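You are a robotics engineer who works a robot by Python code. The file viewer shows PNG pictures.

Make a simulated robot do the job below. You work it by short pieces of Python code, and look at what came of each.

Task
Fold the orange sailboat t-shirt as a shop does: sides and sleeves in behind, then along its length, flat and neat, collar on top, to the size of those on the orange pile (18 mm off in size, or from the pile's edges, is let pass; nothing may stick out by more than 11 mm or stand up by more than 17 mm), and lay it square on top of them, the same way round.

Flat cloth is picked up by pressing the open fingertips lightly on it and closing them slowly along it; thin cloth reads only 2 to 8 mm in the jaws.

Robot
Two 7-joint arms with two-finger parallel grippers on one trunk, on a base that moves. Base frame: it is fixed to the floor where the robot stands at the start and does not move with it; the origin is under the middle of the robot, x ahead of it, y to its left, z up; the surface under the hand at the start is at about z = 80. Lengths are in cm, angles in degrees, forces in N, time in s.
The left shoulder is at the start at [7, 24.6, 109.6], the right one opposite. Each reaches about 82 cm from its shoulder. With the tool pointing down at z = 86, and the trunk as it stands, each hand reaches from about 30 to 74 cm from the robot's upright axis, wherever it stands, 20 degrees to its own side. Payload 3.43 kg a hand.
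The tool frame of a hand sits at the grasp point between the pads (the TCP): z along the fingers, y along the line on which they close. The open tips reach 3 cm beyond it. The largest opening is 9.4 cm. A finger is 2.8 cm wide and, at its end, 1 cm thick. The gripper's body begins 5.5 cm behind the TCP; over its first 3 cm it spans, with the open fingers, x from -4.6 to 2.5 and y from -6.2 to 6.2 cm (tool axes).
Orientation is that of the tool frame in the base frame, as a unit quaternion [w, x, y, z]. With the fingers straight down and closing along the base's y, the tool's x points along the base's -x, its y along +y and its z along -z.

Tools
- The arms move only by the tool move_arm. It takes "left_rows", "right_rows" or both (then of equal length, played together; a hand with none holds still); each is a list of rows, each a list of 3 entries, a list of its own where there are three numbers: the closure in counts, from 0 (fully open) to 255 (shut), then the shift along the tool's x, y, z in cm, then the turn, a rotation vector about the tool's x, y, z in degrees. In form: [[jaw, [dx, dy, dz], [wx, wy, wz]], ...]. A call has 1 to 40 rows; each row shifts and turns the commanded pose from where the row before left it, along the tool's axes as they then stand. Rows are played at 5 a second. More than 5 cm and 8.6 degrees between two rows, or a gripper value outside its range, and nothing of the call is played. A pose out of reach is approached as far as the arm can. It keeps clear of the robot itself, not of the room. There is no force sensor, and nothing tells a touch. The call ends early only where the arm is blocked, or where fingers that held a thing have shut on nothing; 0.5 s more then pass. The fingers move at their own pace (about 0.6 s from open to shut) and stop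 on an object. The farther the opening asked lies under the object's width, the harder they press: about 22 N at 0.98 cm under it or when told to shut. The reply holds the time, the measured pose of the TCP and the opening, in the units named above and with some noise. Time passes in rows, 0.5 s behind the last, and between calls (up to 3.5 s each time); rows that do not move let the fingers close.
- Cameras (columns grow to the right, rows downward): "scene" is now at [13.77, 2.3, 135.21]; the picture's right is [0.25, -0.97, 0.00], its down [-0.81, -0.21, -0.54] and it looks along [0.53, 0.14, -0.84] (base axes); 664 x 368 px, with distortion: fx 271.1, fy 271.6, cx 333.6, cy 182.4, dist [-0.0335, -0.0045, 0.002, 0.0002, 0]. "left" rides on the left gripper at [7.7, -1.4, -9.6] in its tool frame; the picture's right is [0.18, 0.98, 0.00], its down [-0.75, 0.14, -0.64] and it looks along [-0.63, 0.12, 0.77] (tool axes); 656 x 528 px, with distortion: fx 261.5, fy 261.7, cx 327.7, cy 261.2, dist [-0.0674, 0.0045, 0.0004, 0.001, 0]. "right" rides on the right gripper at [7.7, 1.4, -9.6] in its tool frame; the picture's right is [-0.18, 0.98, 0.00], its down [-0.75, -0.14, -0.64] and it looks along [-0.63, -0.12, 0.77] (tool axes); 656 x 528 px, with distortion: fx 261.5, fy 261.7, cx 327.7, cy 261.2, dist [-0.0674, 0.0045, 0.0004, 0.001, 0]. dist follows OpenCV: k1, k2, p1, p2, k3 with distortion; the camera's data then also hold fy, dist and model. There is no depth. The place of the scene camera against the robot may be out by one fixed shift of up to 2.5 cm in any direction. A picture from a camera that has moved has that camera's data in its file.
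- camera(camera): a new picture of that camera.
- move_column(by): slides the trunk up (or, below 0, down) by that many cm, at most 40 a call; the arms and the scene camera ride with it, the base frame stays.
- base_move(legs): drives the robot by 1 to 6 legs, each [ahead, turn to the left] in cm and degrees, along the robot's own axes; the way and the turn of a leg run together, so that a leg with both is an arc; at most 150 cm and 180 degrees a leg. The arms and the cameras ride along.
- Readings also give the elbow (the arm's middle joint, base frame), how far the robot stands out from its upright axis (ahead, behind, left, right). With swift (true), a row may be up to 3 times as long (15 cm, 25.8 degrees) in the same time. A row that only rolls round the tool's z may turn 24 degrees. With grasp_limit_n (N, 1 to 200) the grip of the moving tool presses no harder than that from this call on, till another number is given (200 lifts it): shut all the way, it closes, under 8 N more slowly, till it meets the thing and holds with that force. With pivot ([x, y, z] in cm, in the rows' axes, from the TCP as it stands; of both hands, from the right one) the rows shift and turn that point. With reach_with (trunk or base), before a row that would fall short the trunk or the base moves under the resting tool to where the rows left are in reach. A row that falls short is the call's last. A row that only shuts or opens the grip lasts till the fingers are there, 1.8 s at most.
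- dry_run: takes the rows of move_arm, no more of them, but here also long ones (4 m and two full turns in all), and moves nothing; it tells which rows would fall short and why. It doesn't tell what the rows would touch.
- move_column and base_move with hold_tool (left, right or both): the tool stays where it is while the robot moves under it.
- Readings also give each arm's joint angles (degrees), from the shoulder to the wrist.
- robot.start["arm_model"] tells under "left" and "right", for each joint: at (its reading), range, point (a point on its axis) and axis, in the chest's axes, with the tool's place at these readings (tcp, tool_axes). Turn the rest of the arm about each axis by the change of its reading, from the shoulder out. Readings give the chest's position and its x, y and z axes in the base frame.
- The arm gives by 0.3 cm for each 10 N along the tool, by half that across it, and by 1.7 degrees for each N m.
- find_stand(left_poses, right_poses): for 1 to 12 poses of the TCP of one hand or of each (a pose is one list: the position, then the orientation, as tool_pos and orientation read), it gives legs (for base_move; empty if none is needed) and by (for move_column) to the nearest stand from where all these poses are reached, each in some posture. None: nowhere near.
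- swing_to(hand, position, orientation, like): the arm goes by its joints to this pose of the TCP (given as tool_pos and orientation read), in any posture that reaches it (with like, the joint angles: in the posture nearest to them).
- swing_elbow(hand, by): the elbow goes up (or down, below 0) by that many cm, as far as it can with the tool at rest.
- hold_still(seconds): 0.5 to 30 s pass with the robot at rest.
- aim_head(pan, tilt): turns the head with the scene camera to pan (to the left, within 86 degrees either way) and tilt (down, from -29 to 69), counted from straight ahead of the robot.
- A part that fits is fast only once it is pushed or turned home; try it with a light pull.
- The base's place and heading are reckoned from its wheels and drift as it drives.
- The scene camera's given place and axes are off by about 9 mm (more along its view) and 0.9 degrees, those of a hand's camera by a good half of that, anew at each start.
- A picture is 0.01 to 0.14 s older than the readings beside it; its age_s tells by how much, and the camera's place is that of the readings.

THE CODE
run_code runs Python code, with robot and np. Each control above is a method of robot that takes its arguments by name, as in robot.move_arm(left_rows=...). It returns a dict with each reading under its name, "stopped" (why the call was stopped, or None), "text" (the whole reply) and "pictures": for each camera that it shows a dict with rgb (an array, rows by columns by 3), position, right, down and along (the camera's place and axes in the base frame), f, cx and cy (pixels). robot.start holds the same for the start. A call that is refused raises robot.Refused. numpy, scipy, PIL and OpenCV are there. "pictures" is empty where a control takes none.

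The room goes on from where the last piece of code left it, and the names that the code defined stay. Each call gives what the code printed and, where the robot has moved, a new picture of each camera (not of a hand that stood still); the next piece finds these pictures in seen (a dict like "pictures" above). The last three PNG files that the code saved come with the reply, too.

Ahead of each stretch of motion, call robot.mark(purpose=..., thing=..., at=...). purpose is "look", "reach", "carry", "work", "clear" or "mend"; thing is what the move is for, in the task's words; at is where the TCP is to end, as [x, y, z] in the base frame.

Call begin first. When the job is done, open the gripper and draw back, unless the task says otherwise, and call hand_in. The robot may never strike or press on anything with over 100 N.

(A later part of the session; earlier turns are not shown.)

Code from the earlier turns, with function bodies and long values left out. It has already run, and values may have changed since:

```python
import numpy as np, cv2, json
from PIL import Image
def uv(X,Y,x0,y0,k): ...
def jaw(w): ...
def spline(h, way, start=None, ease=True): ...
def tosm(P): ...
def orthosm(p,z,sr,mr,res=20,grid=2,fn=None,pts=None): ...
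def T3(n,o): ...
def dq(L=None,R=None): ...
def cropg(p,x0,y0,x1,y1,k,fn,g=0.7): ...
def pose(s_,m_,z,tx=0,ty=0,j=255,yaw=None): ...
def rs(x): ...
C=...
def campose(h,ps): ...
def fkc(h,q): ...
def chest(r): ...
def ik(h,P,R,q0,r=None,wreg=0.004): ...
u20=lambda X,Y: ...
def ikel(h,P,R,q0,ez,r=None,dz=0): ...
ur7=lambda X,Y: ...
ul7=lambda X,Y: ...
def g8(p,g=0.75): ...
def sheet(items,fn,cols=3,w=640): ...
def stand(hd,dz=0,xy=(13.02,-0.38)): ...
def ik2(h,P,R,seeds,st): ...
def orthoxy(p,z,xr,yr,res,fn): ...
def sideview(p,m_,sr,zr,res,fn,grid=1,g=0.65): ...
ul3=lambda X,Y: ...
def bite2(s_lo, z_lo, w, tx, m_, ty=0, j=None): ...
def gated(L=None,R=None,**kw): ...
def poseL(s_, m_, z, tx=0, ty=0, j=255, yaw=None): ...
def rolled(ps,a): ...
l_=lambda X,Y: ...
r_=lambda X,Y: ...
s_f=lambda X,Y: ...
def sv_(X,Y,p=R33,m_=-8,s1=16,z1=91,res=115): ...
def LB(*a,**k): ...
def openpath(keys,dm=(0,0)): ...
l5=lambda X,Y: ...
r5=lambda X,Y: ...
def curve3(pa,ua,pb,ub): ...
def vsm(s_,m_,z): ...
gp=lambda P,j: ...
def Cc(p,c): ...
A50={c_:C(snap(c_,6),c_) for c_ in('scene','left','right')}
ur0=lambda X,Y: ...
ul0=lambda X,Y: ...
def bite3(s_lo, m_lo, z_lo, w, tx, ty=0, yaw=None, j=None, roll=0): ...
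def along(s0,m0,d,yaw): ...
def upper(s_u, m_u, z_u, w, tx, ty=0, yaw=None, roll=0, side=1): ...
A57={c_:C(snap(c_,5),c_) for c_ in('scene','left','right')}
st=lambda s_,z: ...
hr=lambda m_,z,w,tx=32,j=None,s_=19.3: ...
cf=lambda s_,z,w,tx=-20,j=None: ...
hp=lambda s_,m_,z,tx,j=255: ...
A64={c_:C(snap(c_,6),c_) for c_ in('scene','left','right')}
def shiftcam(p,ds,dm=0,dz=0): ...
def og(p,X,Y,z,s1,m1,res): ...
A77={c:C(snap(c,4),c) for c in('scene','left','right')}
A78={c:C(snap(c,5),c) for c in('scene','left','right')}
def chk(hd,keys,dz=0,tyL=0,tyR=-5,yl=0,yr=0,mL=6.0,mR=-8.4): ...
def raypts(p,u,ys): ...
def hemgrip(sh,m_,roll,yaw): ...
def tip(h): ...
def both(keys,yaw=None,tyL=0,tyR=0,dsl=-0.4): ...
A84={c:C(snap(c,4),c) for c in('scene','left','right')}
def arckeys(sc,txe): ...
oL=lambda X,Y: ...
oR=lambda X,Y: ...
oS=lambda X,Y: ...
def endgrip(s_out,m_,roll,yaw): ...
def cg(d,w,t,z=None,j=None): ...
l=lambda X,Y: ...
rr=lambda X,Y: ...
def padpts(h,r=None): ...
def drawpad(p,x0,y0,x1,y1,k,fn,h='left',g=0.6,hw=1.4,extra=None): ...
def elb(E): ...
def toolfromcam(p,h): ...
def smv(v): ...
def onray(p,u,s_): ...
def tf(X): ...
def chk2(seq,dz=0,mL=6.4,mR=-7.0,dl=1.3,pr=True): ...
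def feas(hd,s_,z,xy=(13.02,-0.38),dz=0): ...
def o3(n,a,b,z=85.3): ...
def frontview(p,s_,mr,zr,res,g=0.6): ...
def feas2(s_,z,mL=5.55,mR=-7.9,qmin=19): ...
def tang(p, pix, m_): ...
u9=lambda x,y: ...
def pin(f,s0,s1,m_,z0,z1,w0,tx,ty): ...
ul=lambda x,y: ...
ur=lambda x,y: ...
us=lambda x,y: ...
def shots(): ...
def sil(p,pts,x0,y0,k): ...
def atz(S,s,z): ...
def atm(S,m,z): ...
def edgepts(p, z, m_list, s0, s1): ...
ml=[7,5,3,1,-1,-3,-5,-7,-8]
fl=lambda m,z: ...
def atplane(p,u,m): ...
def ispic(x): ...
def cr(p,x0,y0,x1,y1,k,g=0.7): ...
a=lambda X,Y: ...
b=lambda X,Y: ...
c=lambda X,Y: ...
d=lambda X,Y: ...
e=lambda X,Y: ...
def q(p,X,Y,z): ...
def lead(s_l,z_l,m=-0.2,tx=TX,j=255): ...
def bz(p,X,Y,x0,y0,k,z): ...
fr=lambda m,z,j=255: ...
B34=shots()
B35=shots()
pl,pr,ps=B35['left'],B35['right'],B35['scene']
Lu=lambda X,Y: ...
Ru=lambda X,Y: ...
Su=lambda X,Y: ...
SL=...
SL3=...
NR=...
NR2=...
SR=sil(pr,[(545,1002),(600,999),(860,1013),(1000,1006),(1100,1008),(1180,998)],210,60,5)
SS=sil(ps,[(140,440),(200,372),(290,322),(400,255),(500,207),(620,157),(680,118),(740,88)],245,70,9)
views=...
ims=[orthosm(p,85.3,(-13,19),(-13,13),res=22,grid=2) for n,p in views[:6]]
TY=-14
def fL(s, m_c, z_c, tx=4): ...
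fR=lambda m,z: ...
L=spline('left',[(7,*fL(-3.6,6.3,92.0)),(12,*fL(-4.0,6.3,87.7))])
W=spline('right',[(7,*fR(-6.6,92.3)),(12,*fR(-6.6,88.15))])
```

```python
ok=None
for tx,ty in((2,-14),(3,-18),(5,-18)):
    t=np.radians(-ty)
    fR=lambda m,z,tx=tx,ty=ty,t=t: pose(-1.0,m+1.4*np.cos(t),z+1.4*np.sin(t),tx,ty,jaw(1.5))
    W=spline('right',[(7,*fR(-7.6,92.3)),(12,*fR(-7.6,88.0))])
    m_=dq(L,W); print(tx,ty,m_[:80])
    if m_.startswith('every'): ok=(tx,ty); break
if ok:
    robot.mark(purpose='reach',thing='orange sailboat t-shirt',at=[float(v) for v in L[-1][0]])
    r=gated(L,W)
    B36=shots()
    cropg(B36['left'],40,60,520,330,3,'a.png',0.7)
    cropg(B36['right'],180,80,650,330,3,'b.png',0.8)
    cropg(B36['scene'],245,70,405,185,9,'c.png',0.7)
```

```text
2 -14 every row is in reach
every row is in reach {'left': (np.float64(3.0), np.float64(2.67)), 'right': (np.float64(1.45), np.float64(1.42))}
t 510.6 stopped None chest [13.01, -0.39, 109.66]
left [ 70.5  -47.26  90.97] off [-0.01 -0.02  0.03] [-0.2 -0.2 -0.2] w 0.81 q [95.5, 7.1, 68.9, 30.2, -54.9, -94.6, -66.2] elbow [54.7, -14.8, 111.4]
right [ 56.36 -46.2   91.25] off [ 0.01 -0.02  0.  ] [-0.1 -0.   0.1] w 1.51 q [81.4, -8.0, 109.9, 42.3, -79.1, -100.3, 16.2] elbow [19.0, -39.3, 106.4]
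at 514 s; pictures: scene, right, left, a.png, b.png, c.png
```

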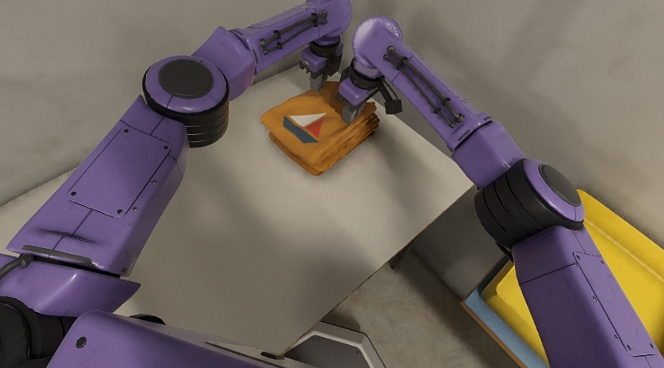

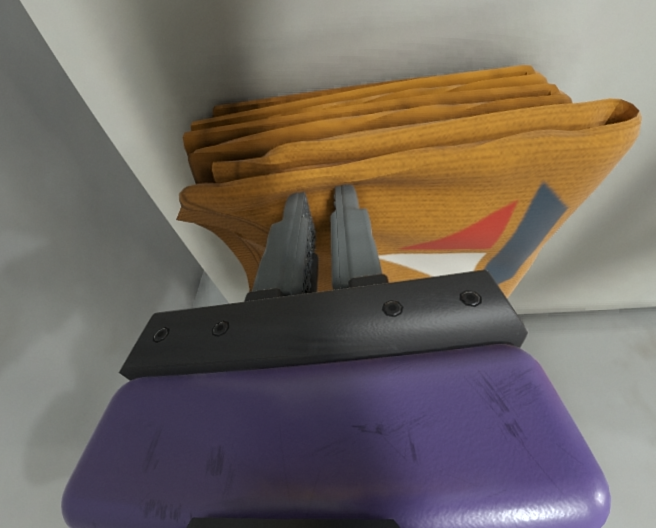

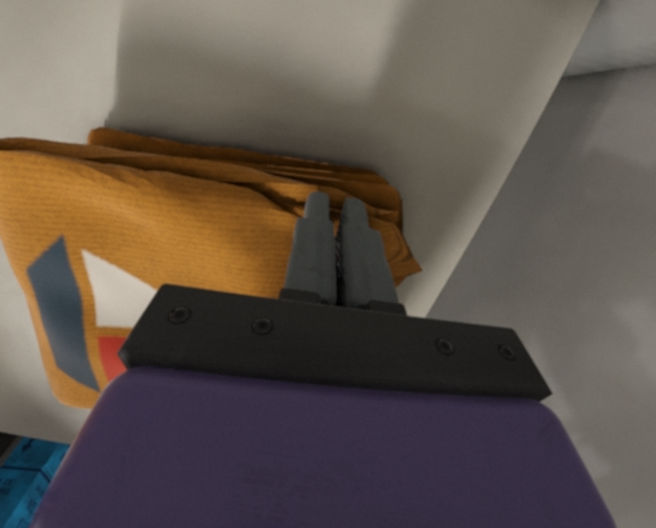

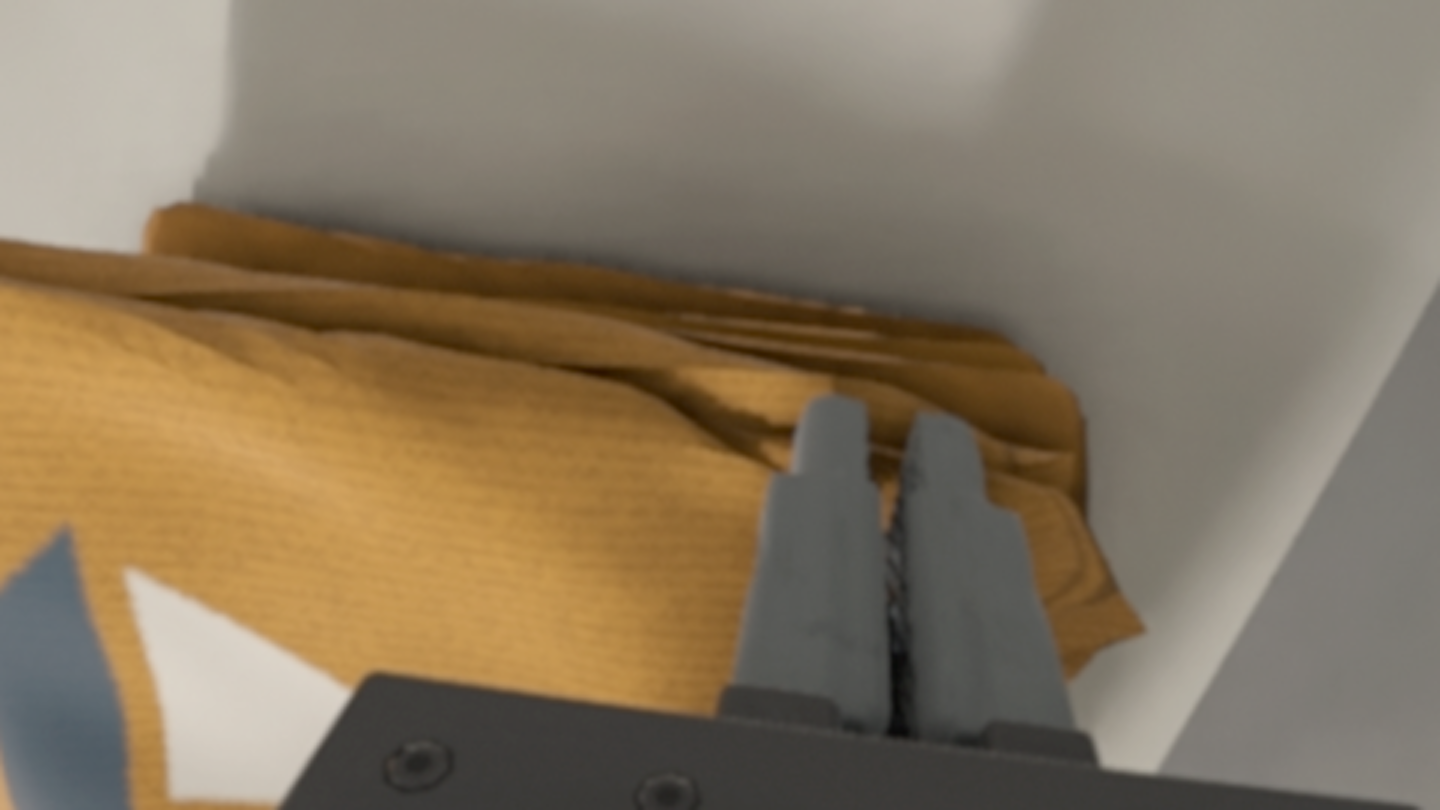

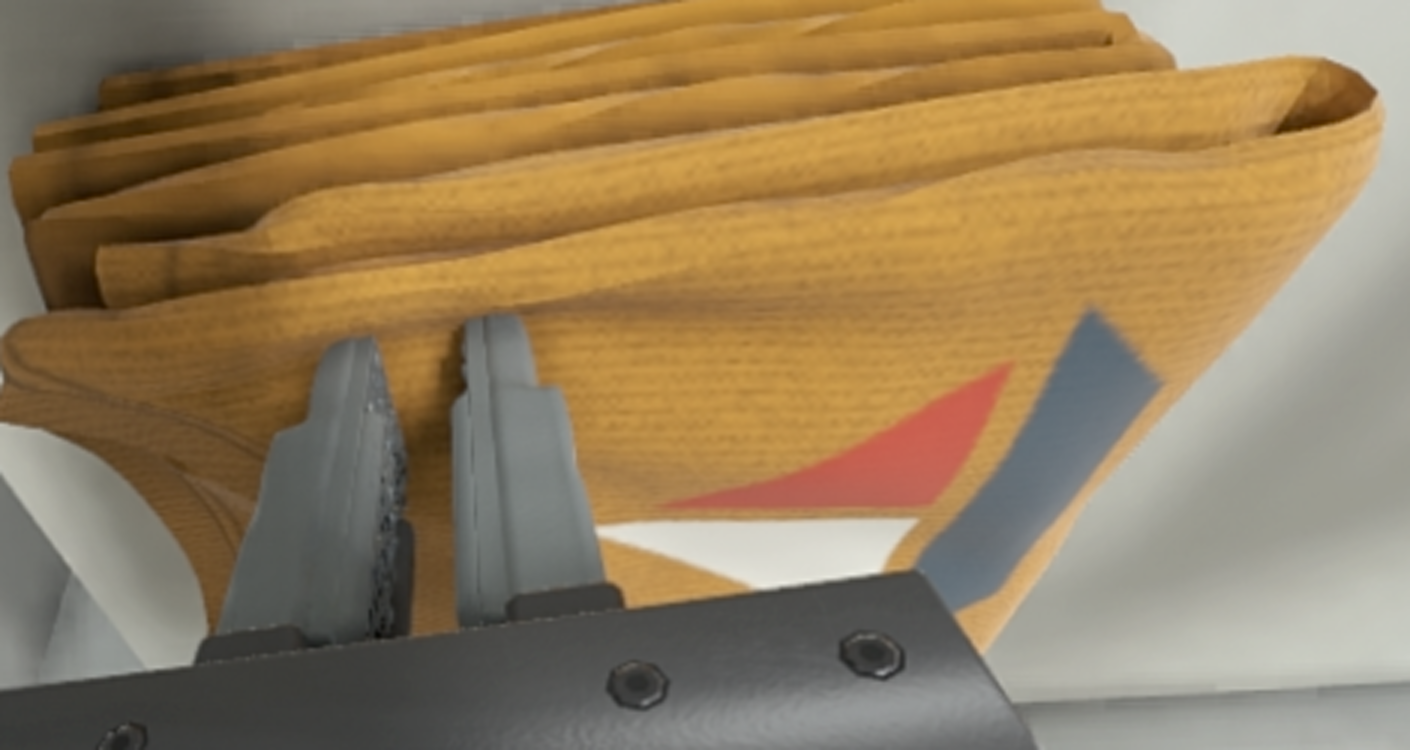

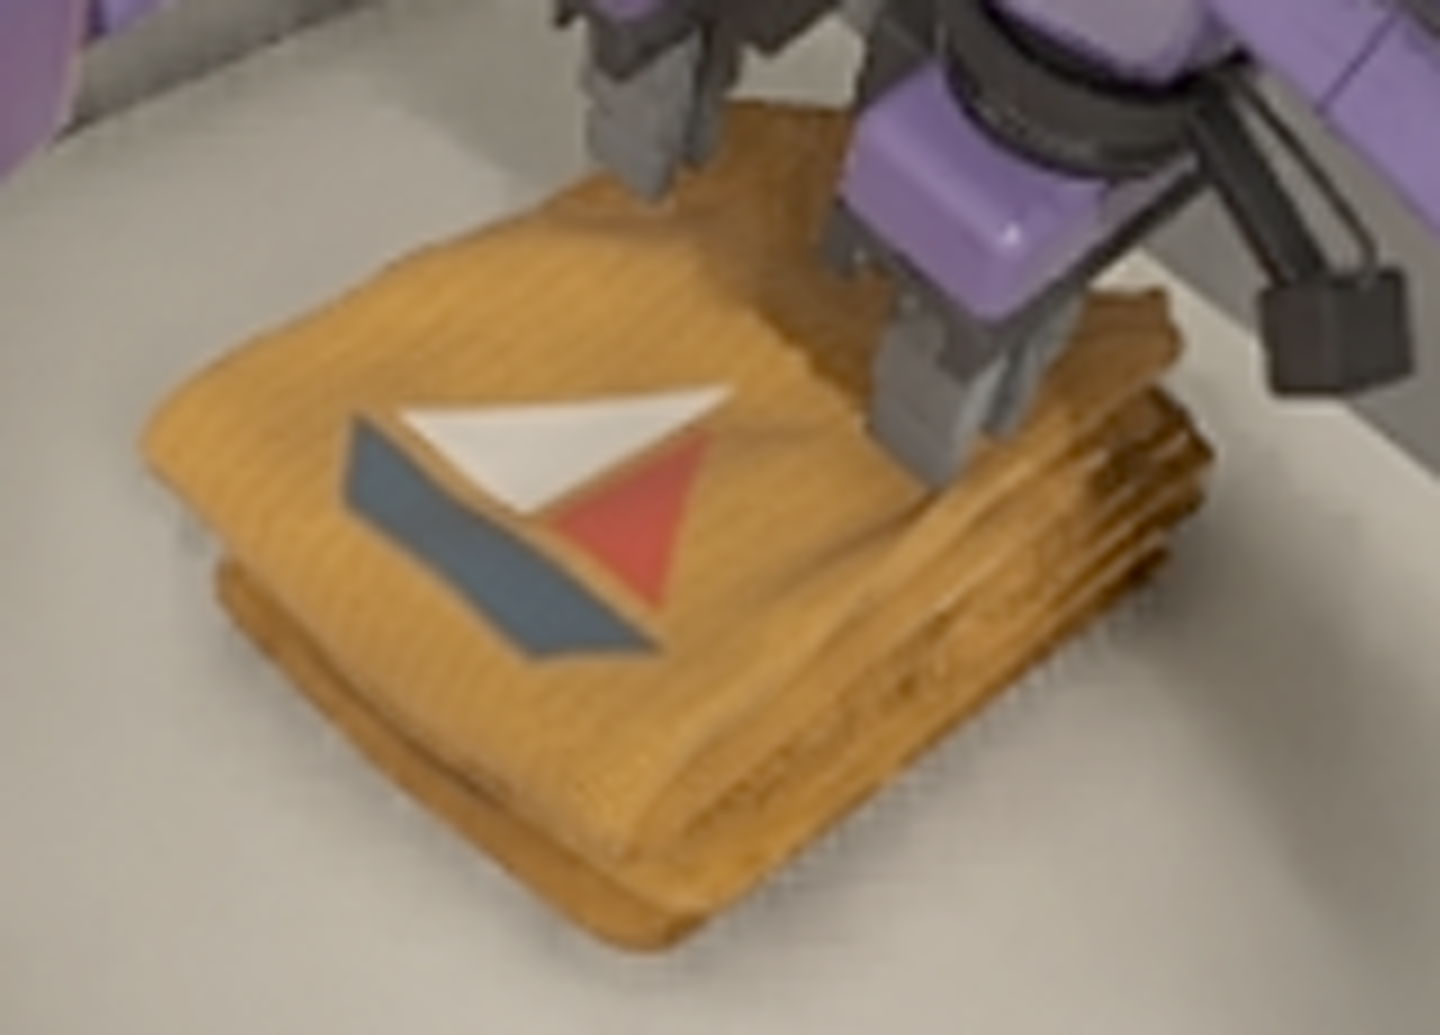

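```python
fs=(0.1,0.35,0.65,0.9,1)
L=[fL(-4.0,6.3+0.9*f,87.7-0.2*min(1,3*f)) for f in fs]
W=[fR(-7.6-0.35*f,88.0-0.2*min(1,3*f)) for f in fs]
robot.mark(purpose='work',thing='orange sailboat t-shirt',at=[float(v) for v in L[-1][0]])
r=gated(L,W)
B37=shots()
cropg(B37['left'],40,60,520,330,3,'a.png',0.7)
cropg(B37['right'],170,60,650,330,3,'b.png',0.8)
cropg(B37['scene'],245,70,405,185,9,'c.png',0.7)
```

```text
every row is in reach {'left': (np.float64(0.27), np.float64(0.0)), 'right': (np.float64(0.17), np.float64(0.0))}
t 515.9 stopped None chest [13.01, -0.38, 109.66]
left [ 71.34 -47.14  90.8 ] off [-0.06 -0.02  0.06] [-0.1 -0.2 -0.1] w 0.81 q [94.6, 5.9, 69.0, 26.4, -54.6, -94.5, -68.7] elbow [54.2, -15.2, 110.9]
right [ 56.   -46.21  91.07] off [-0.    0.02  0.02] [-0.1 -0.2  0.1] w 1.51 q [80.9, -6.7, 109.5, 44.4, -78.9, -100.3, 16.9] elbow [18.5, -39.8, 106.2]
at 516 s; pictures: scene, right, left, a.png, b.png, c.png
```

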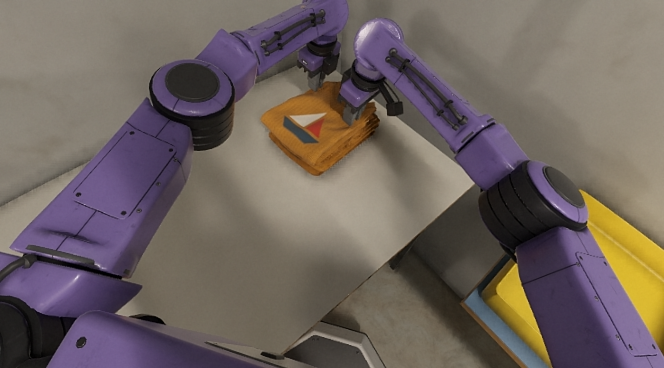

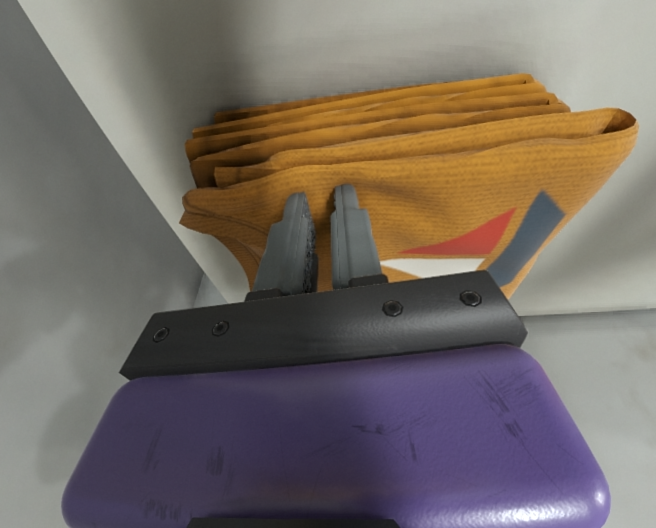

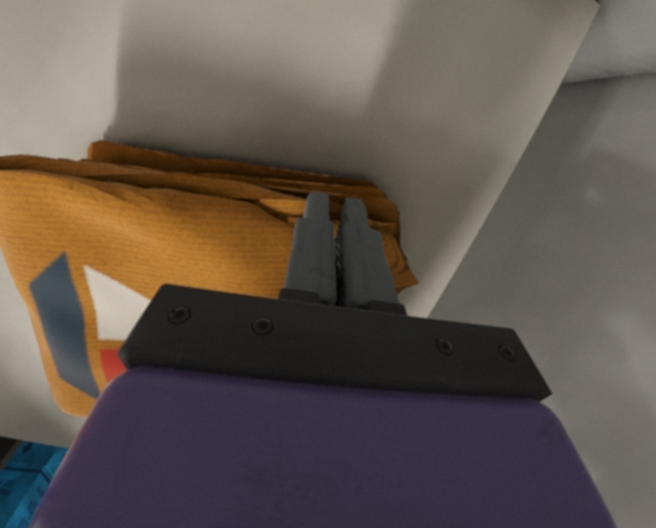

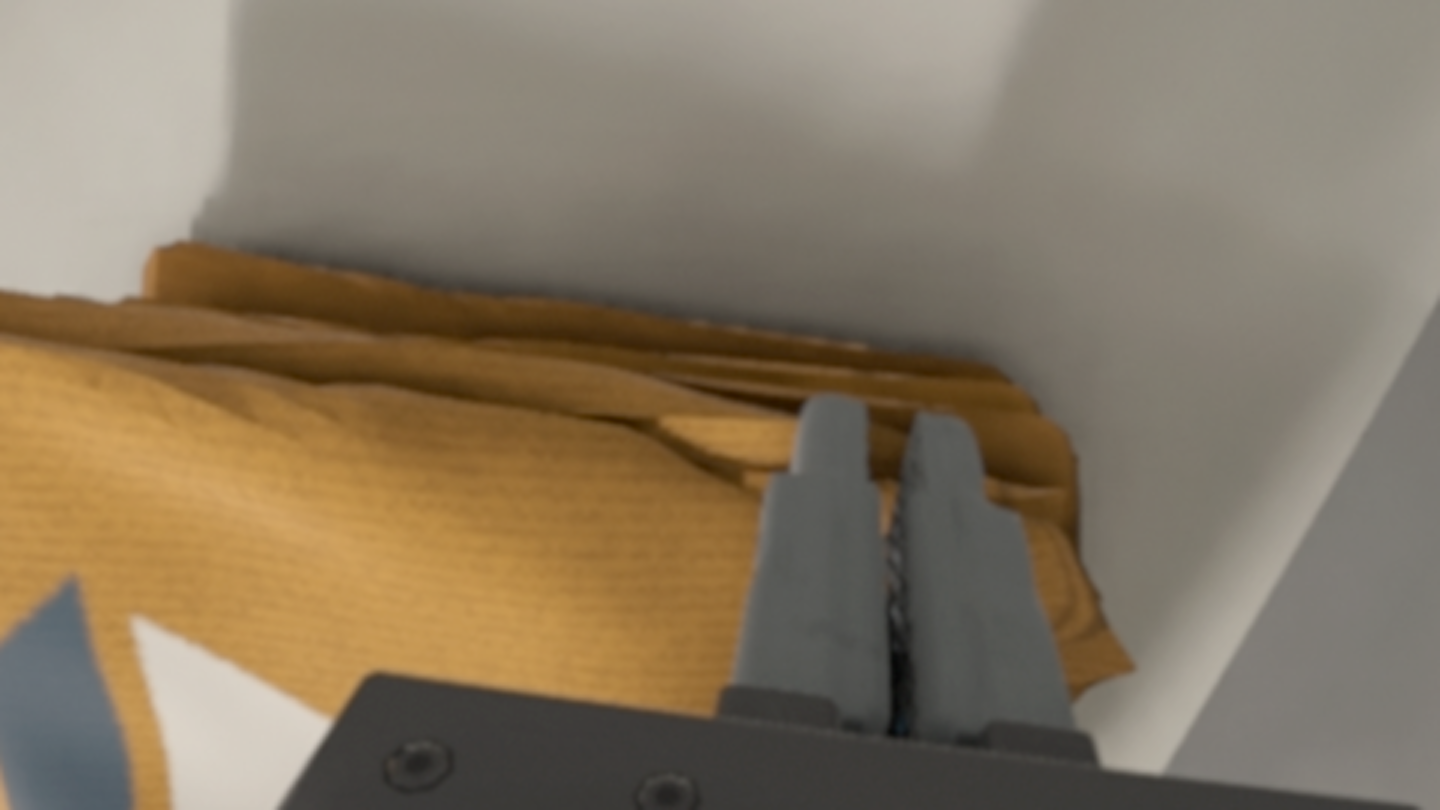

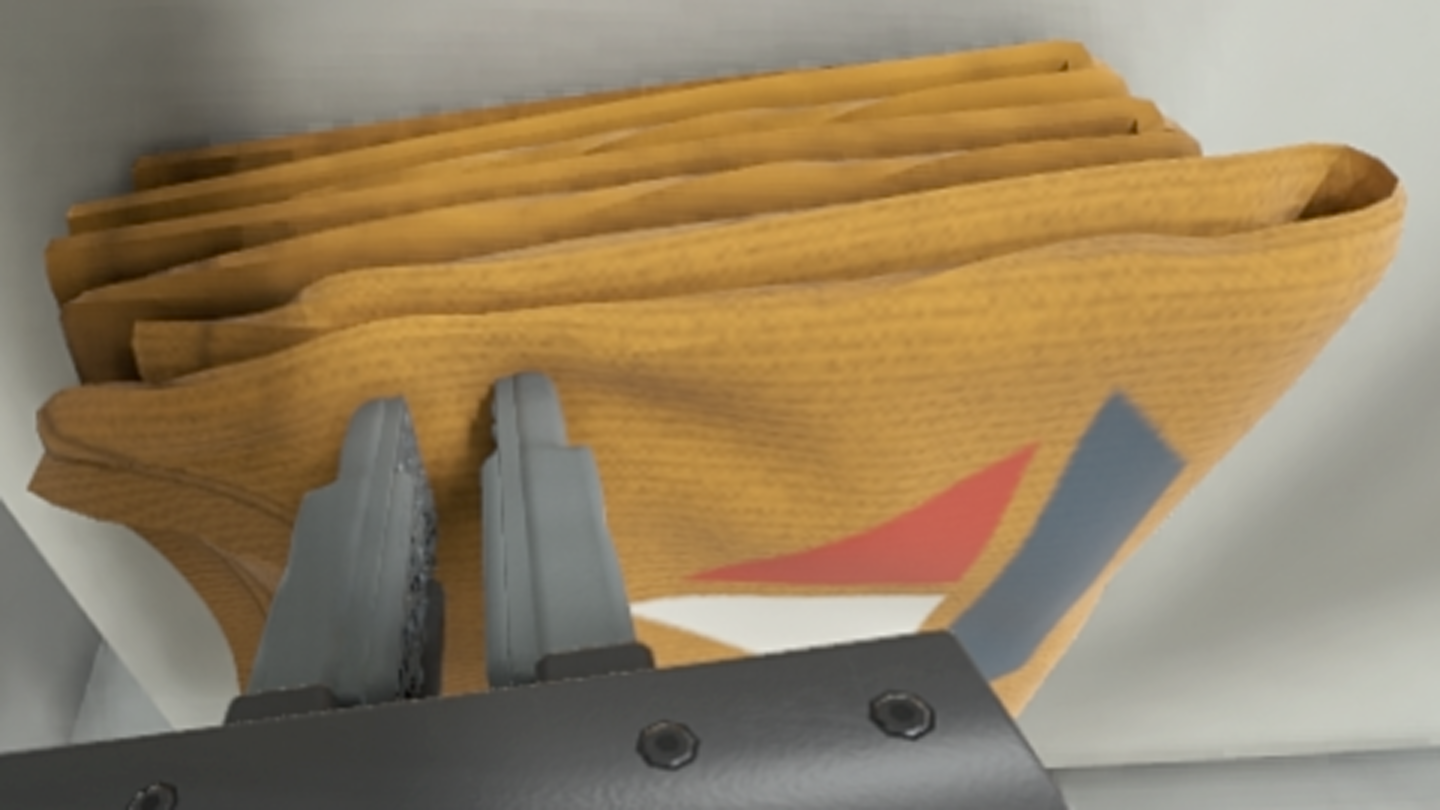

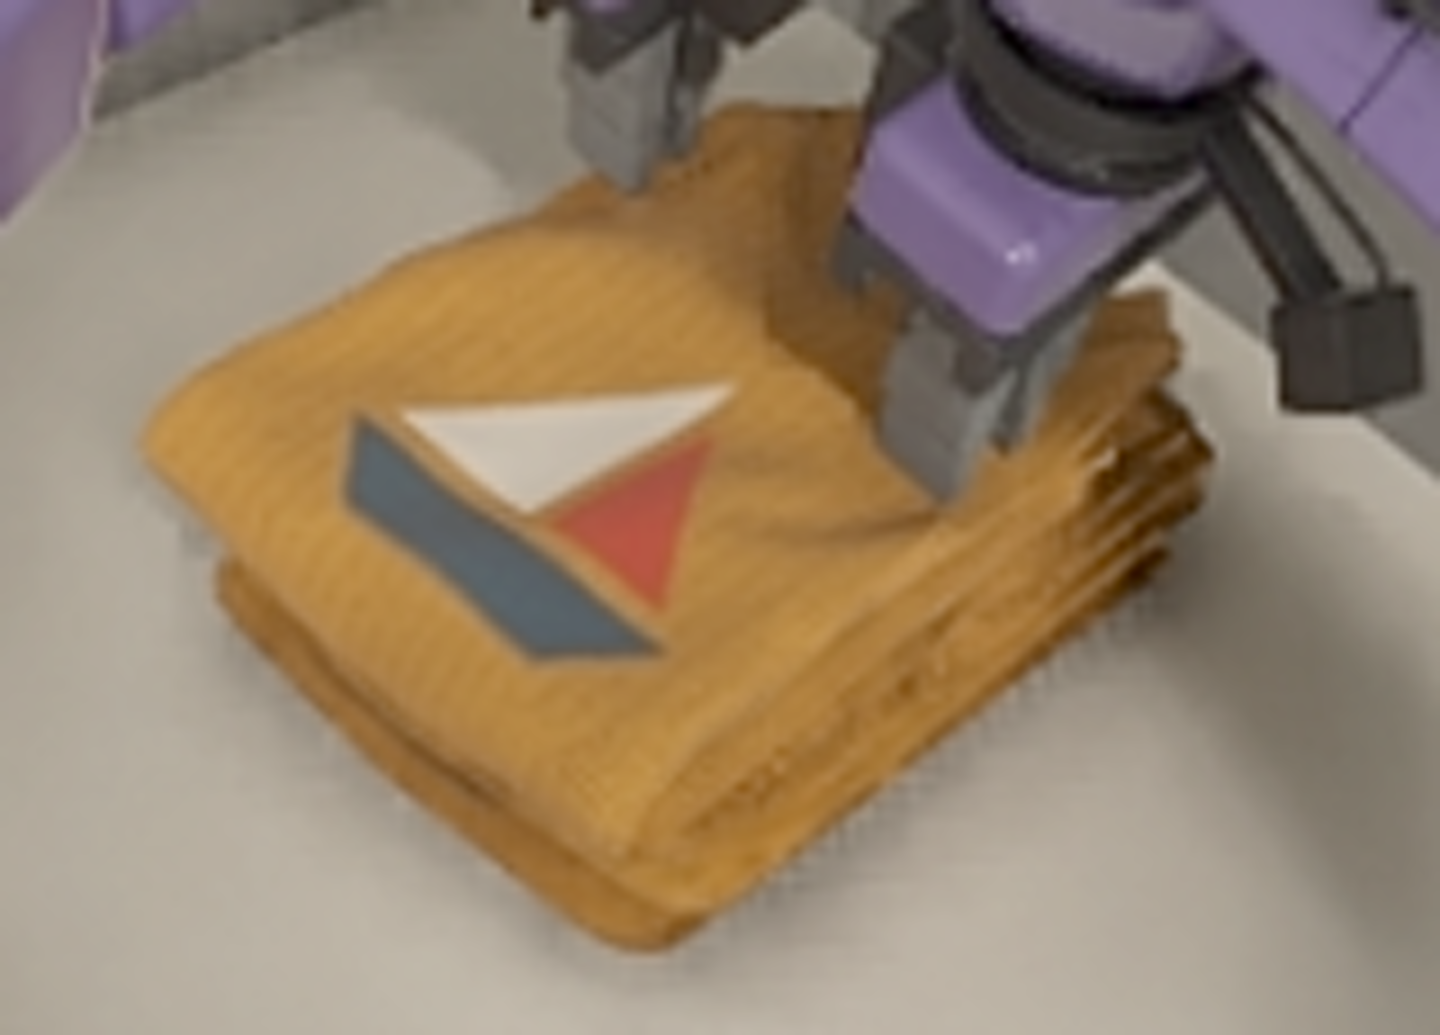

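```python
W=spline('right',[(3,*fR(-7.95,89.6)),(6,*fR(-8.0,93.0)),(13,*pose(1.8,-8.0,100,5,-8,jaw(1.5)))])
L=[fL(-4.0,7.25,87.5),fL(-4.0,7.35,87.5),fL(-4.0,7.4,87.5)]
L+=spline('left',[(3,*fL(-4.0,7.4,89.2)),(5,*fL(-3.4,7.2,92.5)),(11,*poseL(2.0,6.0,100,6,0,jaw(1.5)))],start=L[-1])
W+=[W[-1]]*(len(L)-len(W))
robot.mark(purpose='clear',thing='orange sailboat t-shirt',at=[float(v) for v in L[-1][0]])
r=gated(L,W)
B38=shots()
cropg(B38['left'],140,60,460,290,5,'a.png',0.7)
cropg(B38['right'],210,60,520,290,5,'b.png',0.8)
cropg(B38['scene'],245,70,395,185,9,'c.png',0.7)
```

```text
every row is in reach {'left': (np.float64(2.16), np.float64(2.77)), 'right': (np.float64(1.38), np.float64(1.1))}
t 519.4 stopped None chest [13.03, -0.4, 109.64]
left [ 68.75 -41.37 103.04] off [-0.04 -0.07  0.06] [0.  0.1 0.1] w 1.29 q [107.2, 26.2, 79.6, 53.8, -40.0, -110.9, -55.0] elbow [60.6, -7.1, 117.2]
right [ 54.45 -43.47 102.93] off [-0.07 -0.03 -0.03] [-0.1 -0.3 -0.1] w 1.51 q [92.7, -9.5, 113.0, 45.9, -65.8, -122.6, 33.0] elbow [19.5, -38.8, 112.1]
at 519 s; pictures: scene, right, left, a.png, b.png, c.png
```

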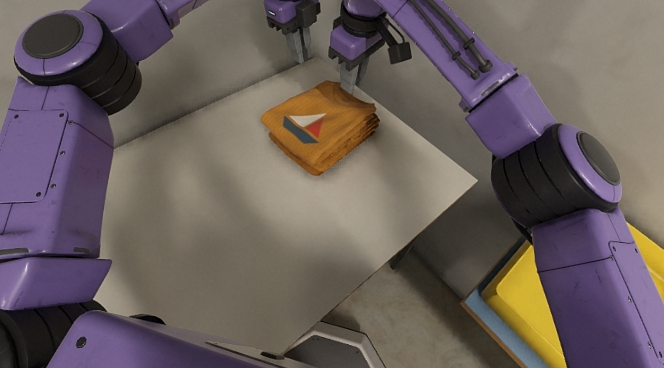

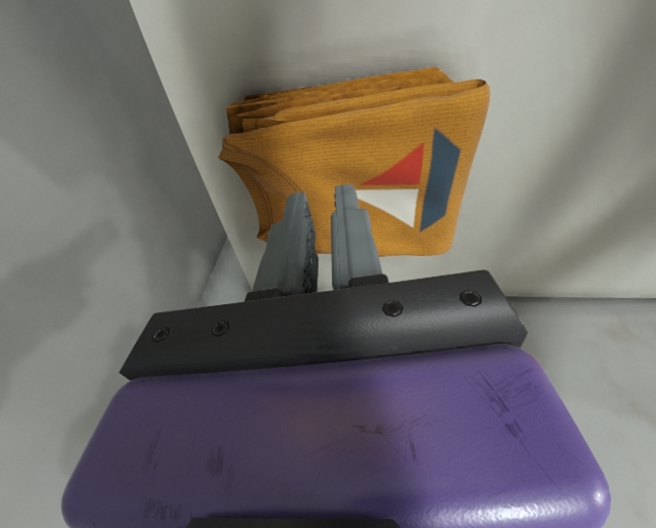

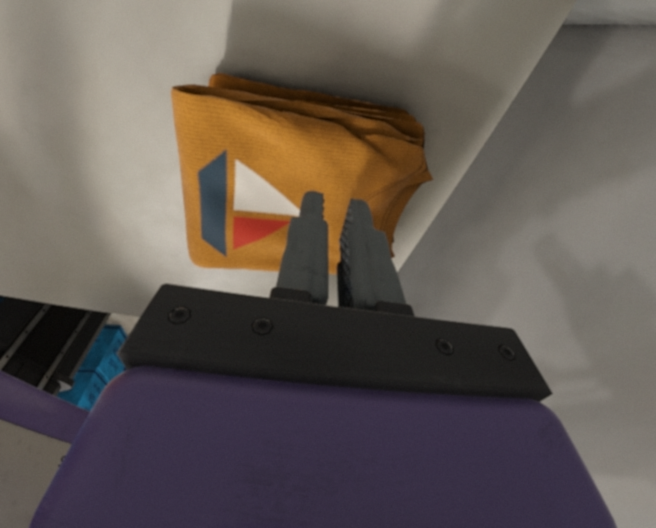

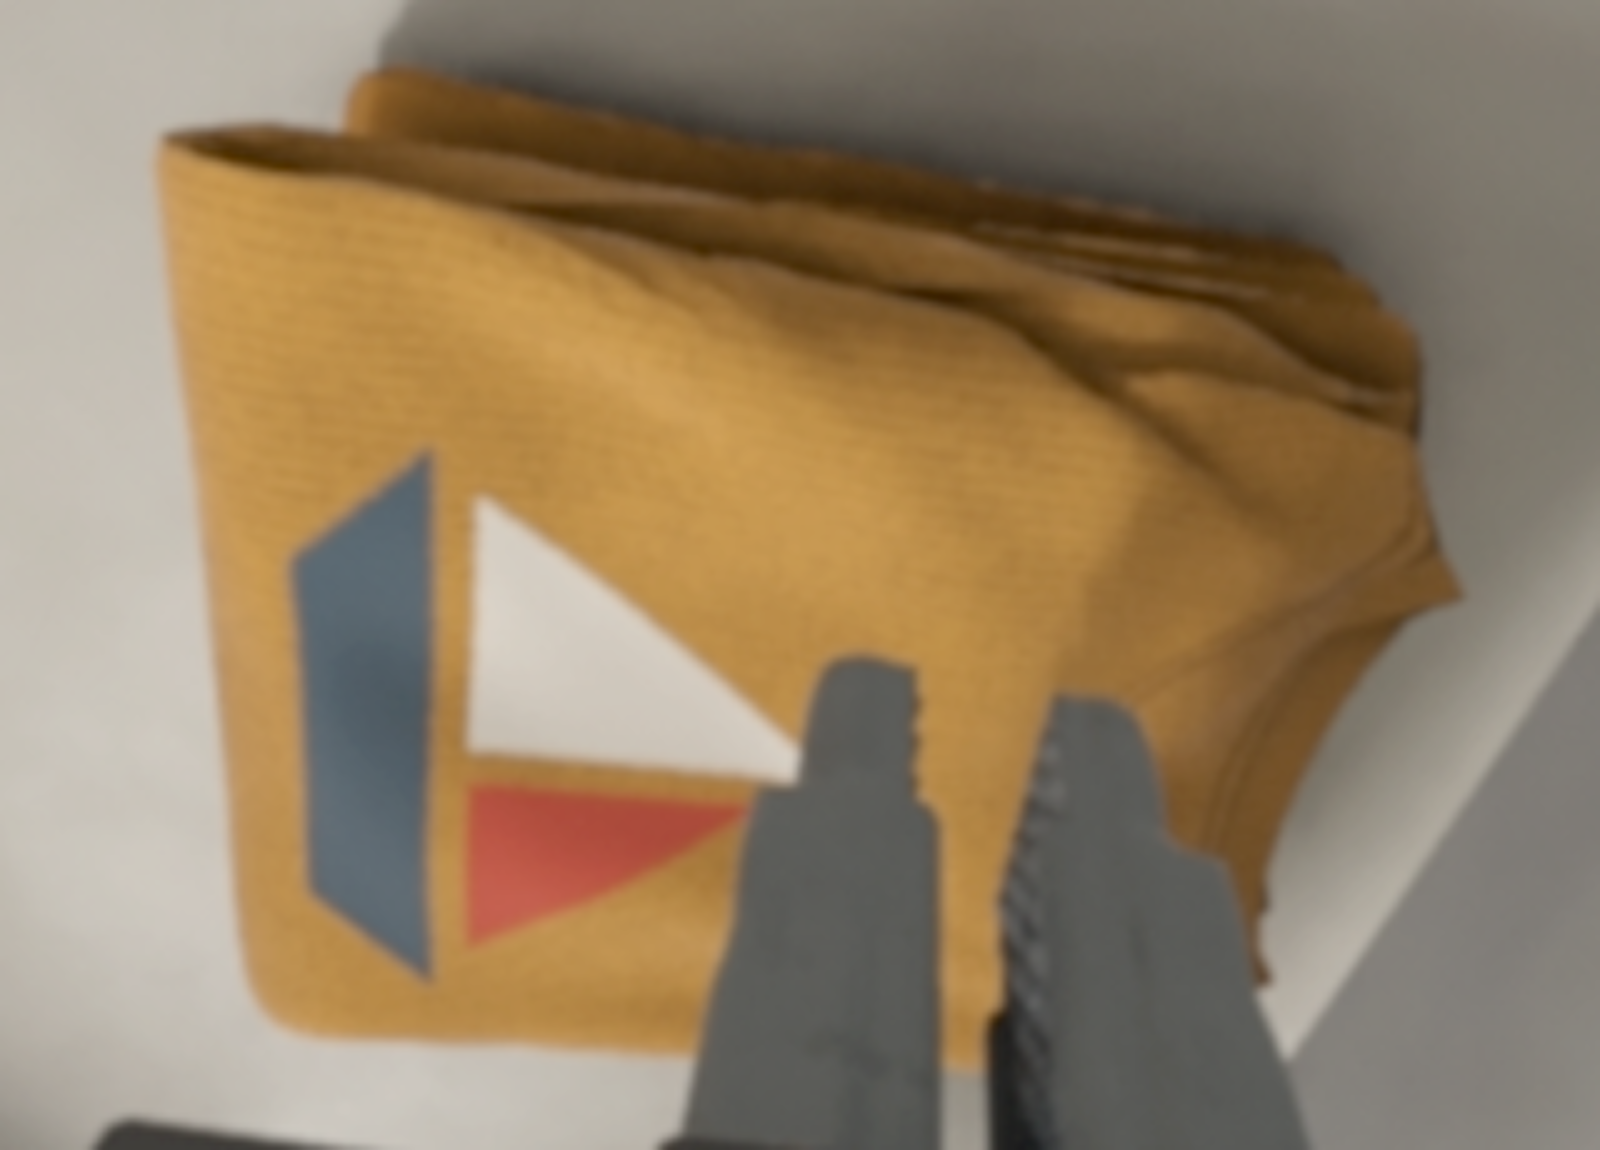

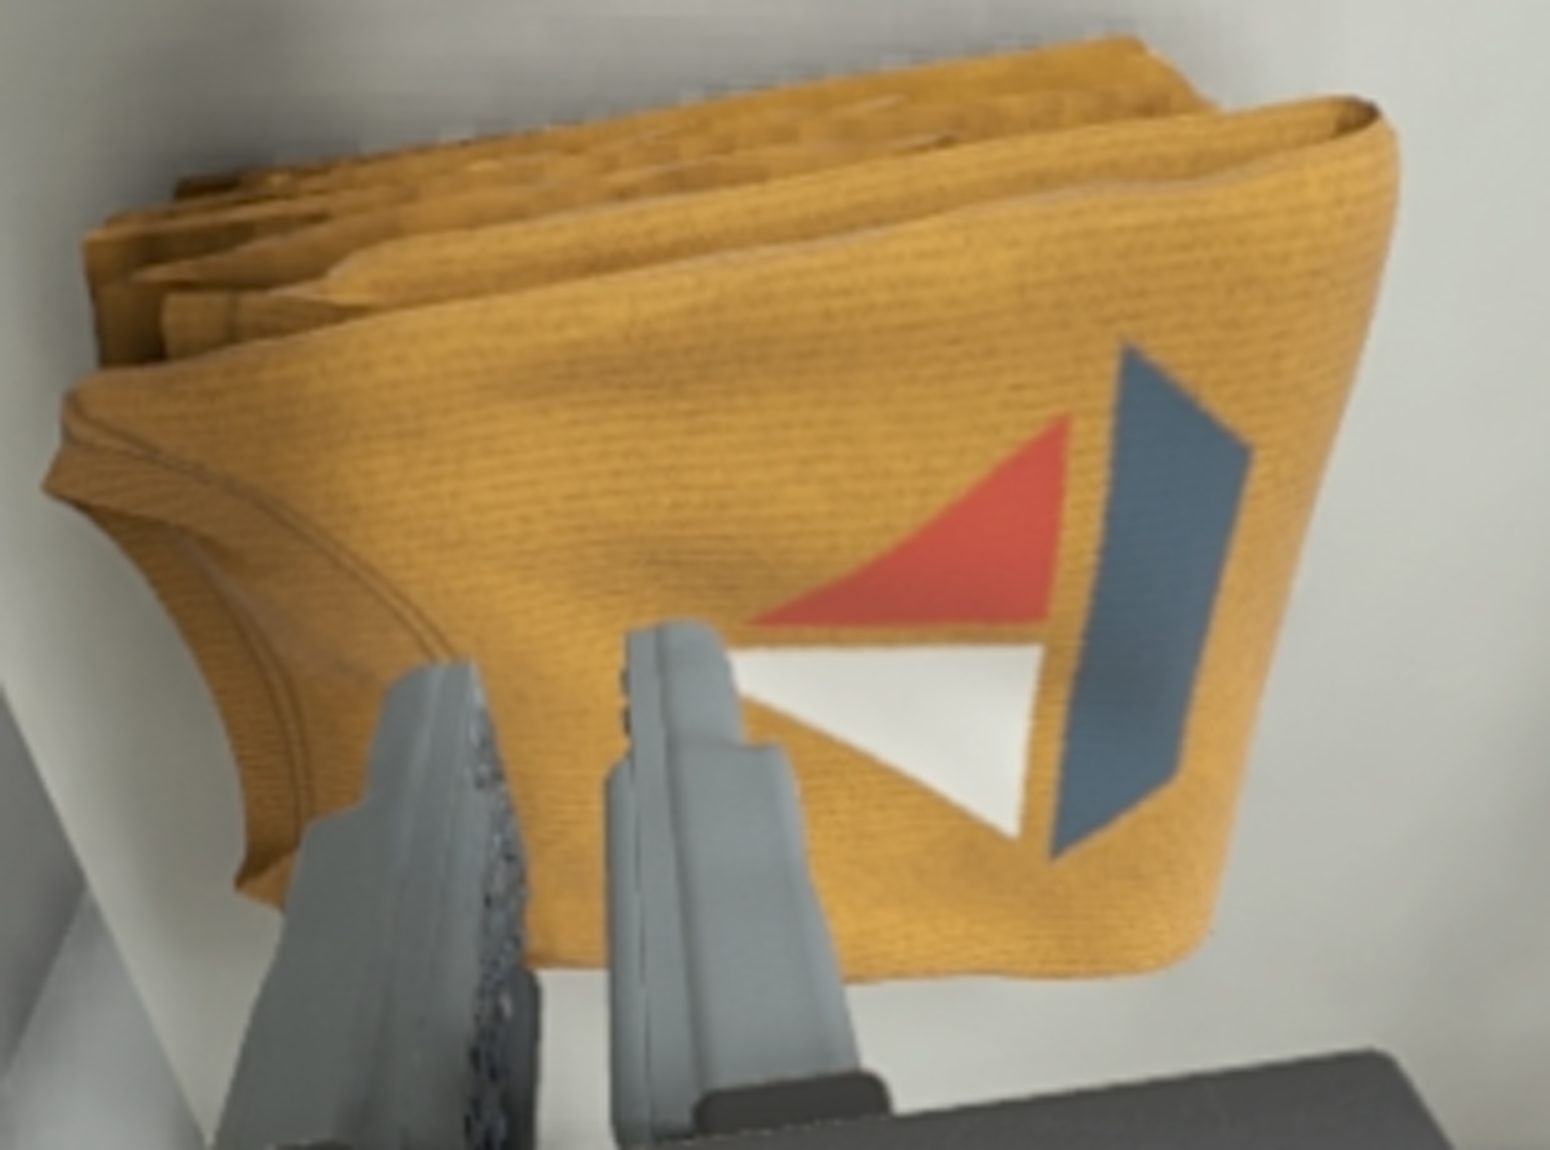

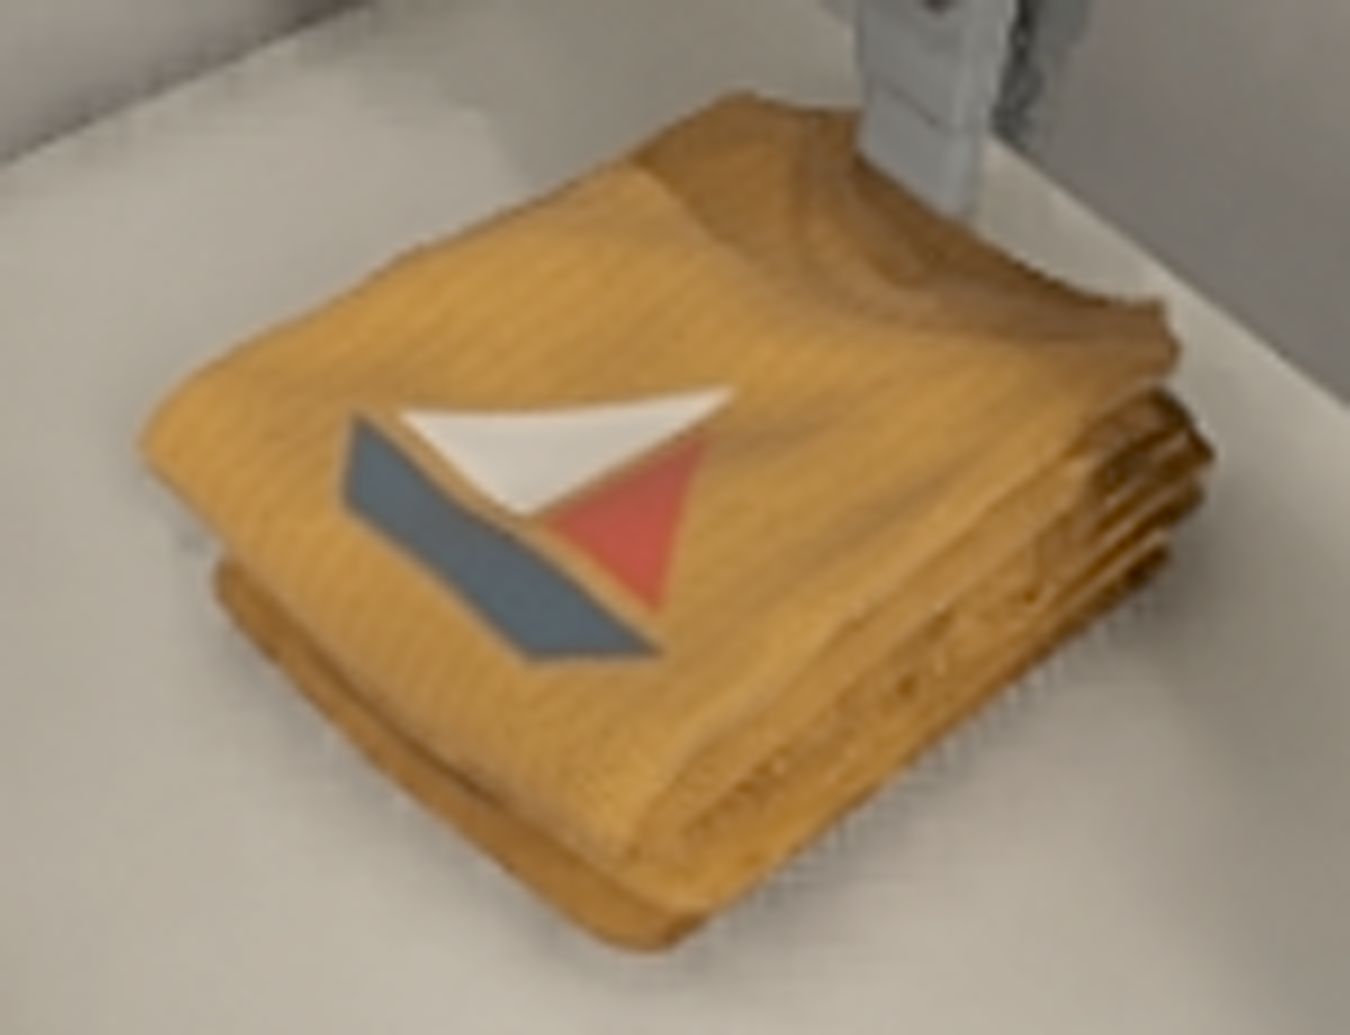

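```python
pl,pr,ps=B38['left'],B38['right'],B38['scene']
Lu=lambda X,Y:(pl,uv(X,Y,140,60,5)); Ru=lambda X,Y:(pr,uv(X,Y,210,60,5)); Su=lambda X,Y:(ps,uv(X,Y,245,70,9))
T3('hull far top',[Lu(433,447),Ru(1051,863),Su(355,411)])
T3('hull far bot',[Lu(291,562),Ru(1179,775),Su(341,500)])
T3('hull near top',[Lu(432,985),Ru(1125,338),Su(667,653)])
T3('near tip',[Lu(1270,985),Ru(42,487),Su(1163,298)])
T3('far tip',[Lu(1464,600),Ru(234,887)])
SL=sil(pl,[(165,140),(250,166),(380,182),(520,212),(640,240),(740,258),(850,288),(990,322),(1080,368),(1170,370),(1290,395),(1405,432)],140,60,5)
SL3=sil(pl,[(170,133),(270,123),(400,146),(550,166),(700,196),(800,203),(950,232),(1090,280),(1220,310),(1340,380),(1400,388)],140,60,5)
NR=sil(pr,[(85,378),(180,360),(330,322),(520,290),(700,262),(850,234),(1000,200),(1110,181),(1210,178),(1330,143)],210,60,5)
NR2=sil(pr,[(165,295),(240,293),(310,283),(390,240),(600,205),(750,183),(900,156),(1050,133),(1230,112),(1345,95)],210,60,5)
SR=sil(pr,[(535,967),(600,969),(850,983),(1000,976),(1090,979),(1170,968)],210,60,5)
for s in(13,11,9,7,5,3,1,0,-1,-2,-3,-4,-5,-6,-7):
    a_,b_,c_,d_=atz(SL,s,88.3),atz(SL3,s,86.9),atz(NR,s,88.2),atz(NR2,s,86.7)
    print(s,'far top %.2f low %.2f (%.2f) | near top %.2f low %.2f (%.2f) |'%(a_,b_,b_-a_,c_,d_,c_-d_),' '.join('%5.2f'%atz(SR,s,z) for z in(88.5,89,89.5)))
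for n,p in(('L',pl),('R',pr)): print(n,np.array(edgepts(p,87.6,ml,13.4,15.8)))
orthosm(pl,87.6,(-14,17),(-12,12),res=38,grid=2,fn='a.png')
```

```text
hull far top [9.67 4.86] z 89.1 err 0.5
hull far bot [12.17  2.53] z 89.22 err 0.2
hull near top [10.14 -7.04] z 89.16 err 0.4
near tip [-10.67  -6.58] z 86.92 err 0.5
far tip [-10.78   4.55] z 87.46 err 0.5
13 far top 8.68 low 8.97 (0.29) | near top -9.26 low -9.51 (0.24) |  9.67   nan   nan
11 far top 8.66 low 9.02 (0.36) | near top -9.07 low -9.53 (0.46) |  9.83  9.26  8.66
9 far top 8.59 low 9.06 (0.47) | near top -9.17 low -9.58 (0.41) |  9.48  8.92  8.37
7 far top 8.48 low 9.07 (0.59) | near top -9.08 low -9.60 (0.52) |  9.35  8.78  8.21
5 far top 8.45 low 9.11 (0.66) | near top -8.98 low -9.58 (0.60) |  9.25  8.68  8.11
3 far top 8.30 low 9.23 (0.93) | near top -8.96 low -9.62 (0.66) |  8.83  8.27  7.70
1 far top 8.20 low 9.19 (0.99) | near top -9.00 low -9.68 (0.68) |  8.41  7.84  7.28
0 far top 8.03 low 9.07 (1.05) | near top -9.02 low -9.70 (0.68) |  8.20  7.63  7.06
-1 far top 7.77 low 8.96 (1.19) | near top -9.04 low -9.73 (0.69) |  7.99  7.42  6.85
-2 far top 7.86 low 8.91 (1.05) | near top -9.06 low -9.75 (0.69) |  7.79  7.23  6.67
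-3 far top 7.98 low 8.90 (0.92) | near top -9.07 low -9.53 (0.46) |  7.62  7.06   nan
-4 far top 7.98 low 8.84 (0.86) | near top -9.04 low -9.32 (0.27) |   nan   nan   nan
-5 far top 7.98 low 8.56 (0.59) | near top -9.00 low -9.37 (0.38) |   nan   nan   nan
-6 far top 7.89 low 8.29 (0.39) | near top -8.95 low -9.52 (0.57) |   nan   nan   nan
-7 far top 7.80 low 8.17 (0.36) | near top -8.96 low nan (nan) |   nan   nan   nan
L [14.26 14.26 14.22 14.3  14.4  14.5  14.64 14.76 14.76]
R [14.18 14.16 14.16 14.24 14.32 14.44 14.64 14.74 14.74]
at 519 s; pictures: a.png
```

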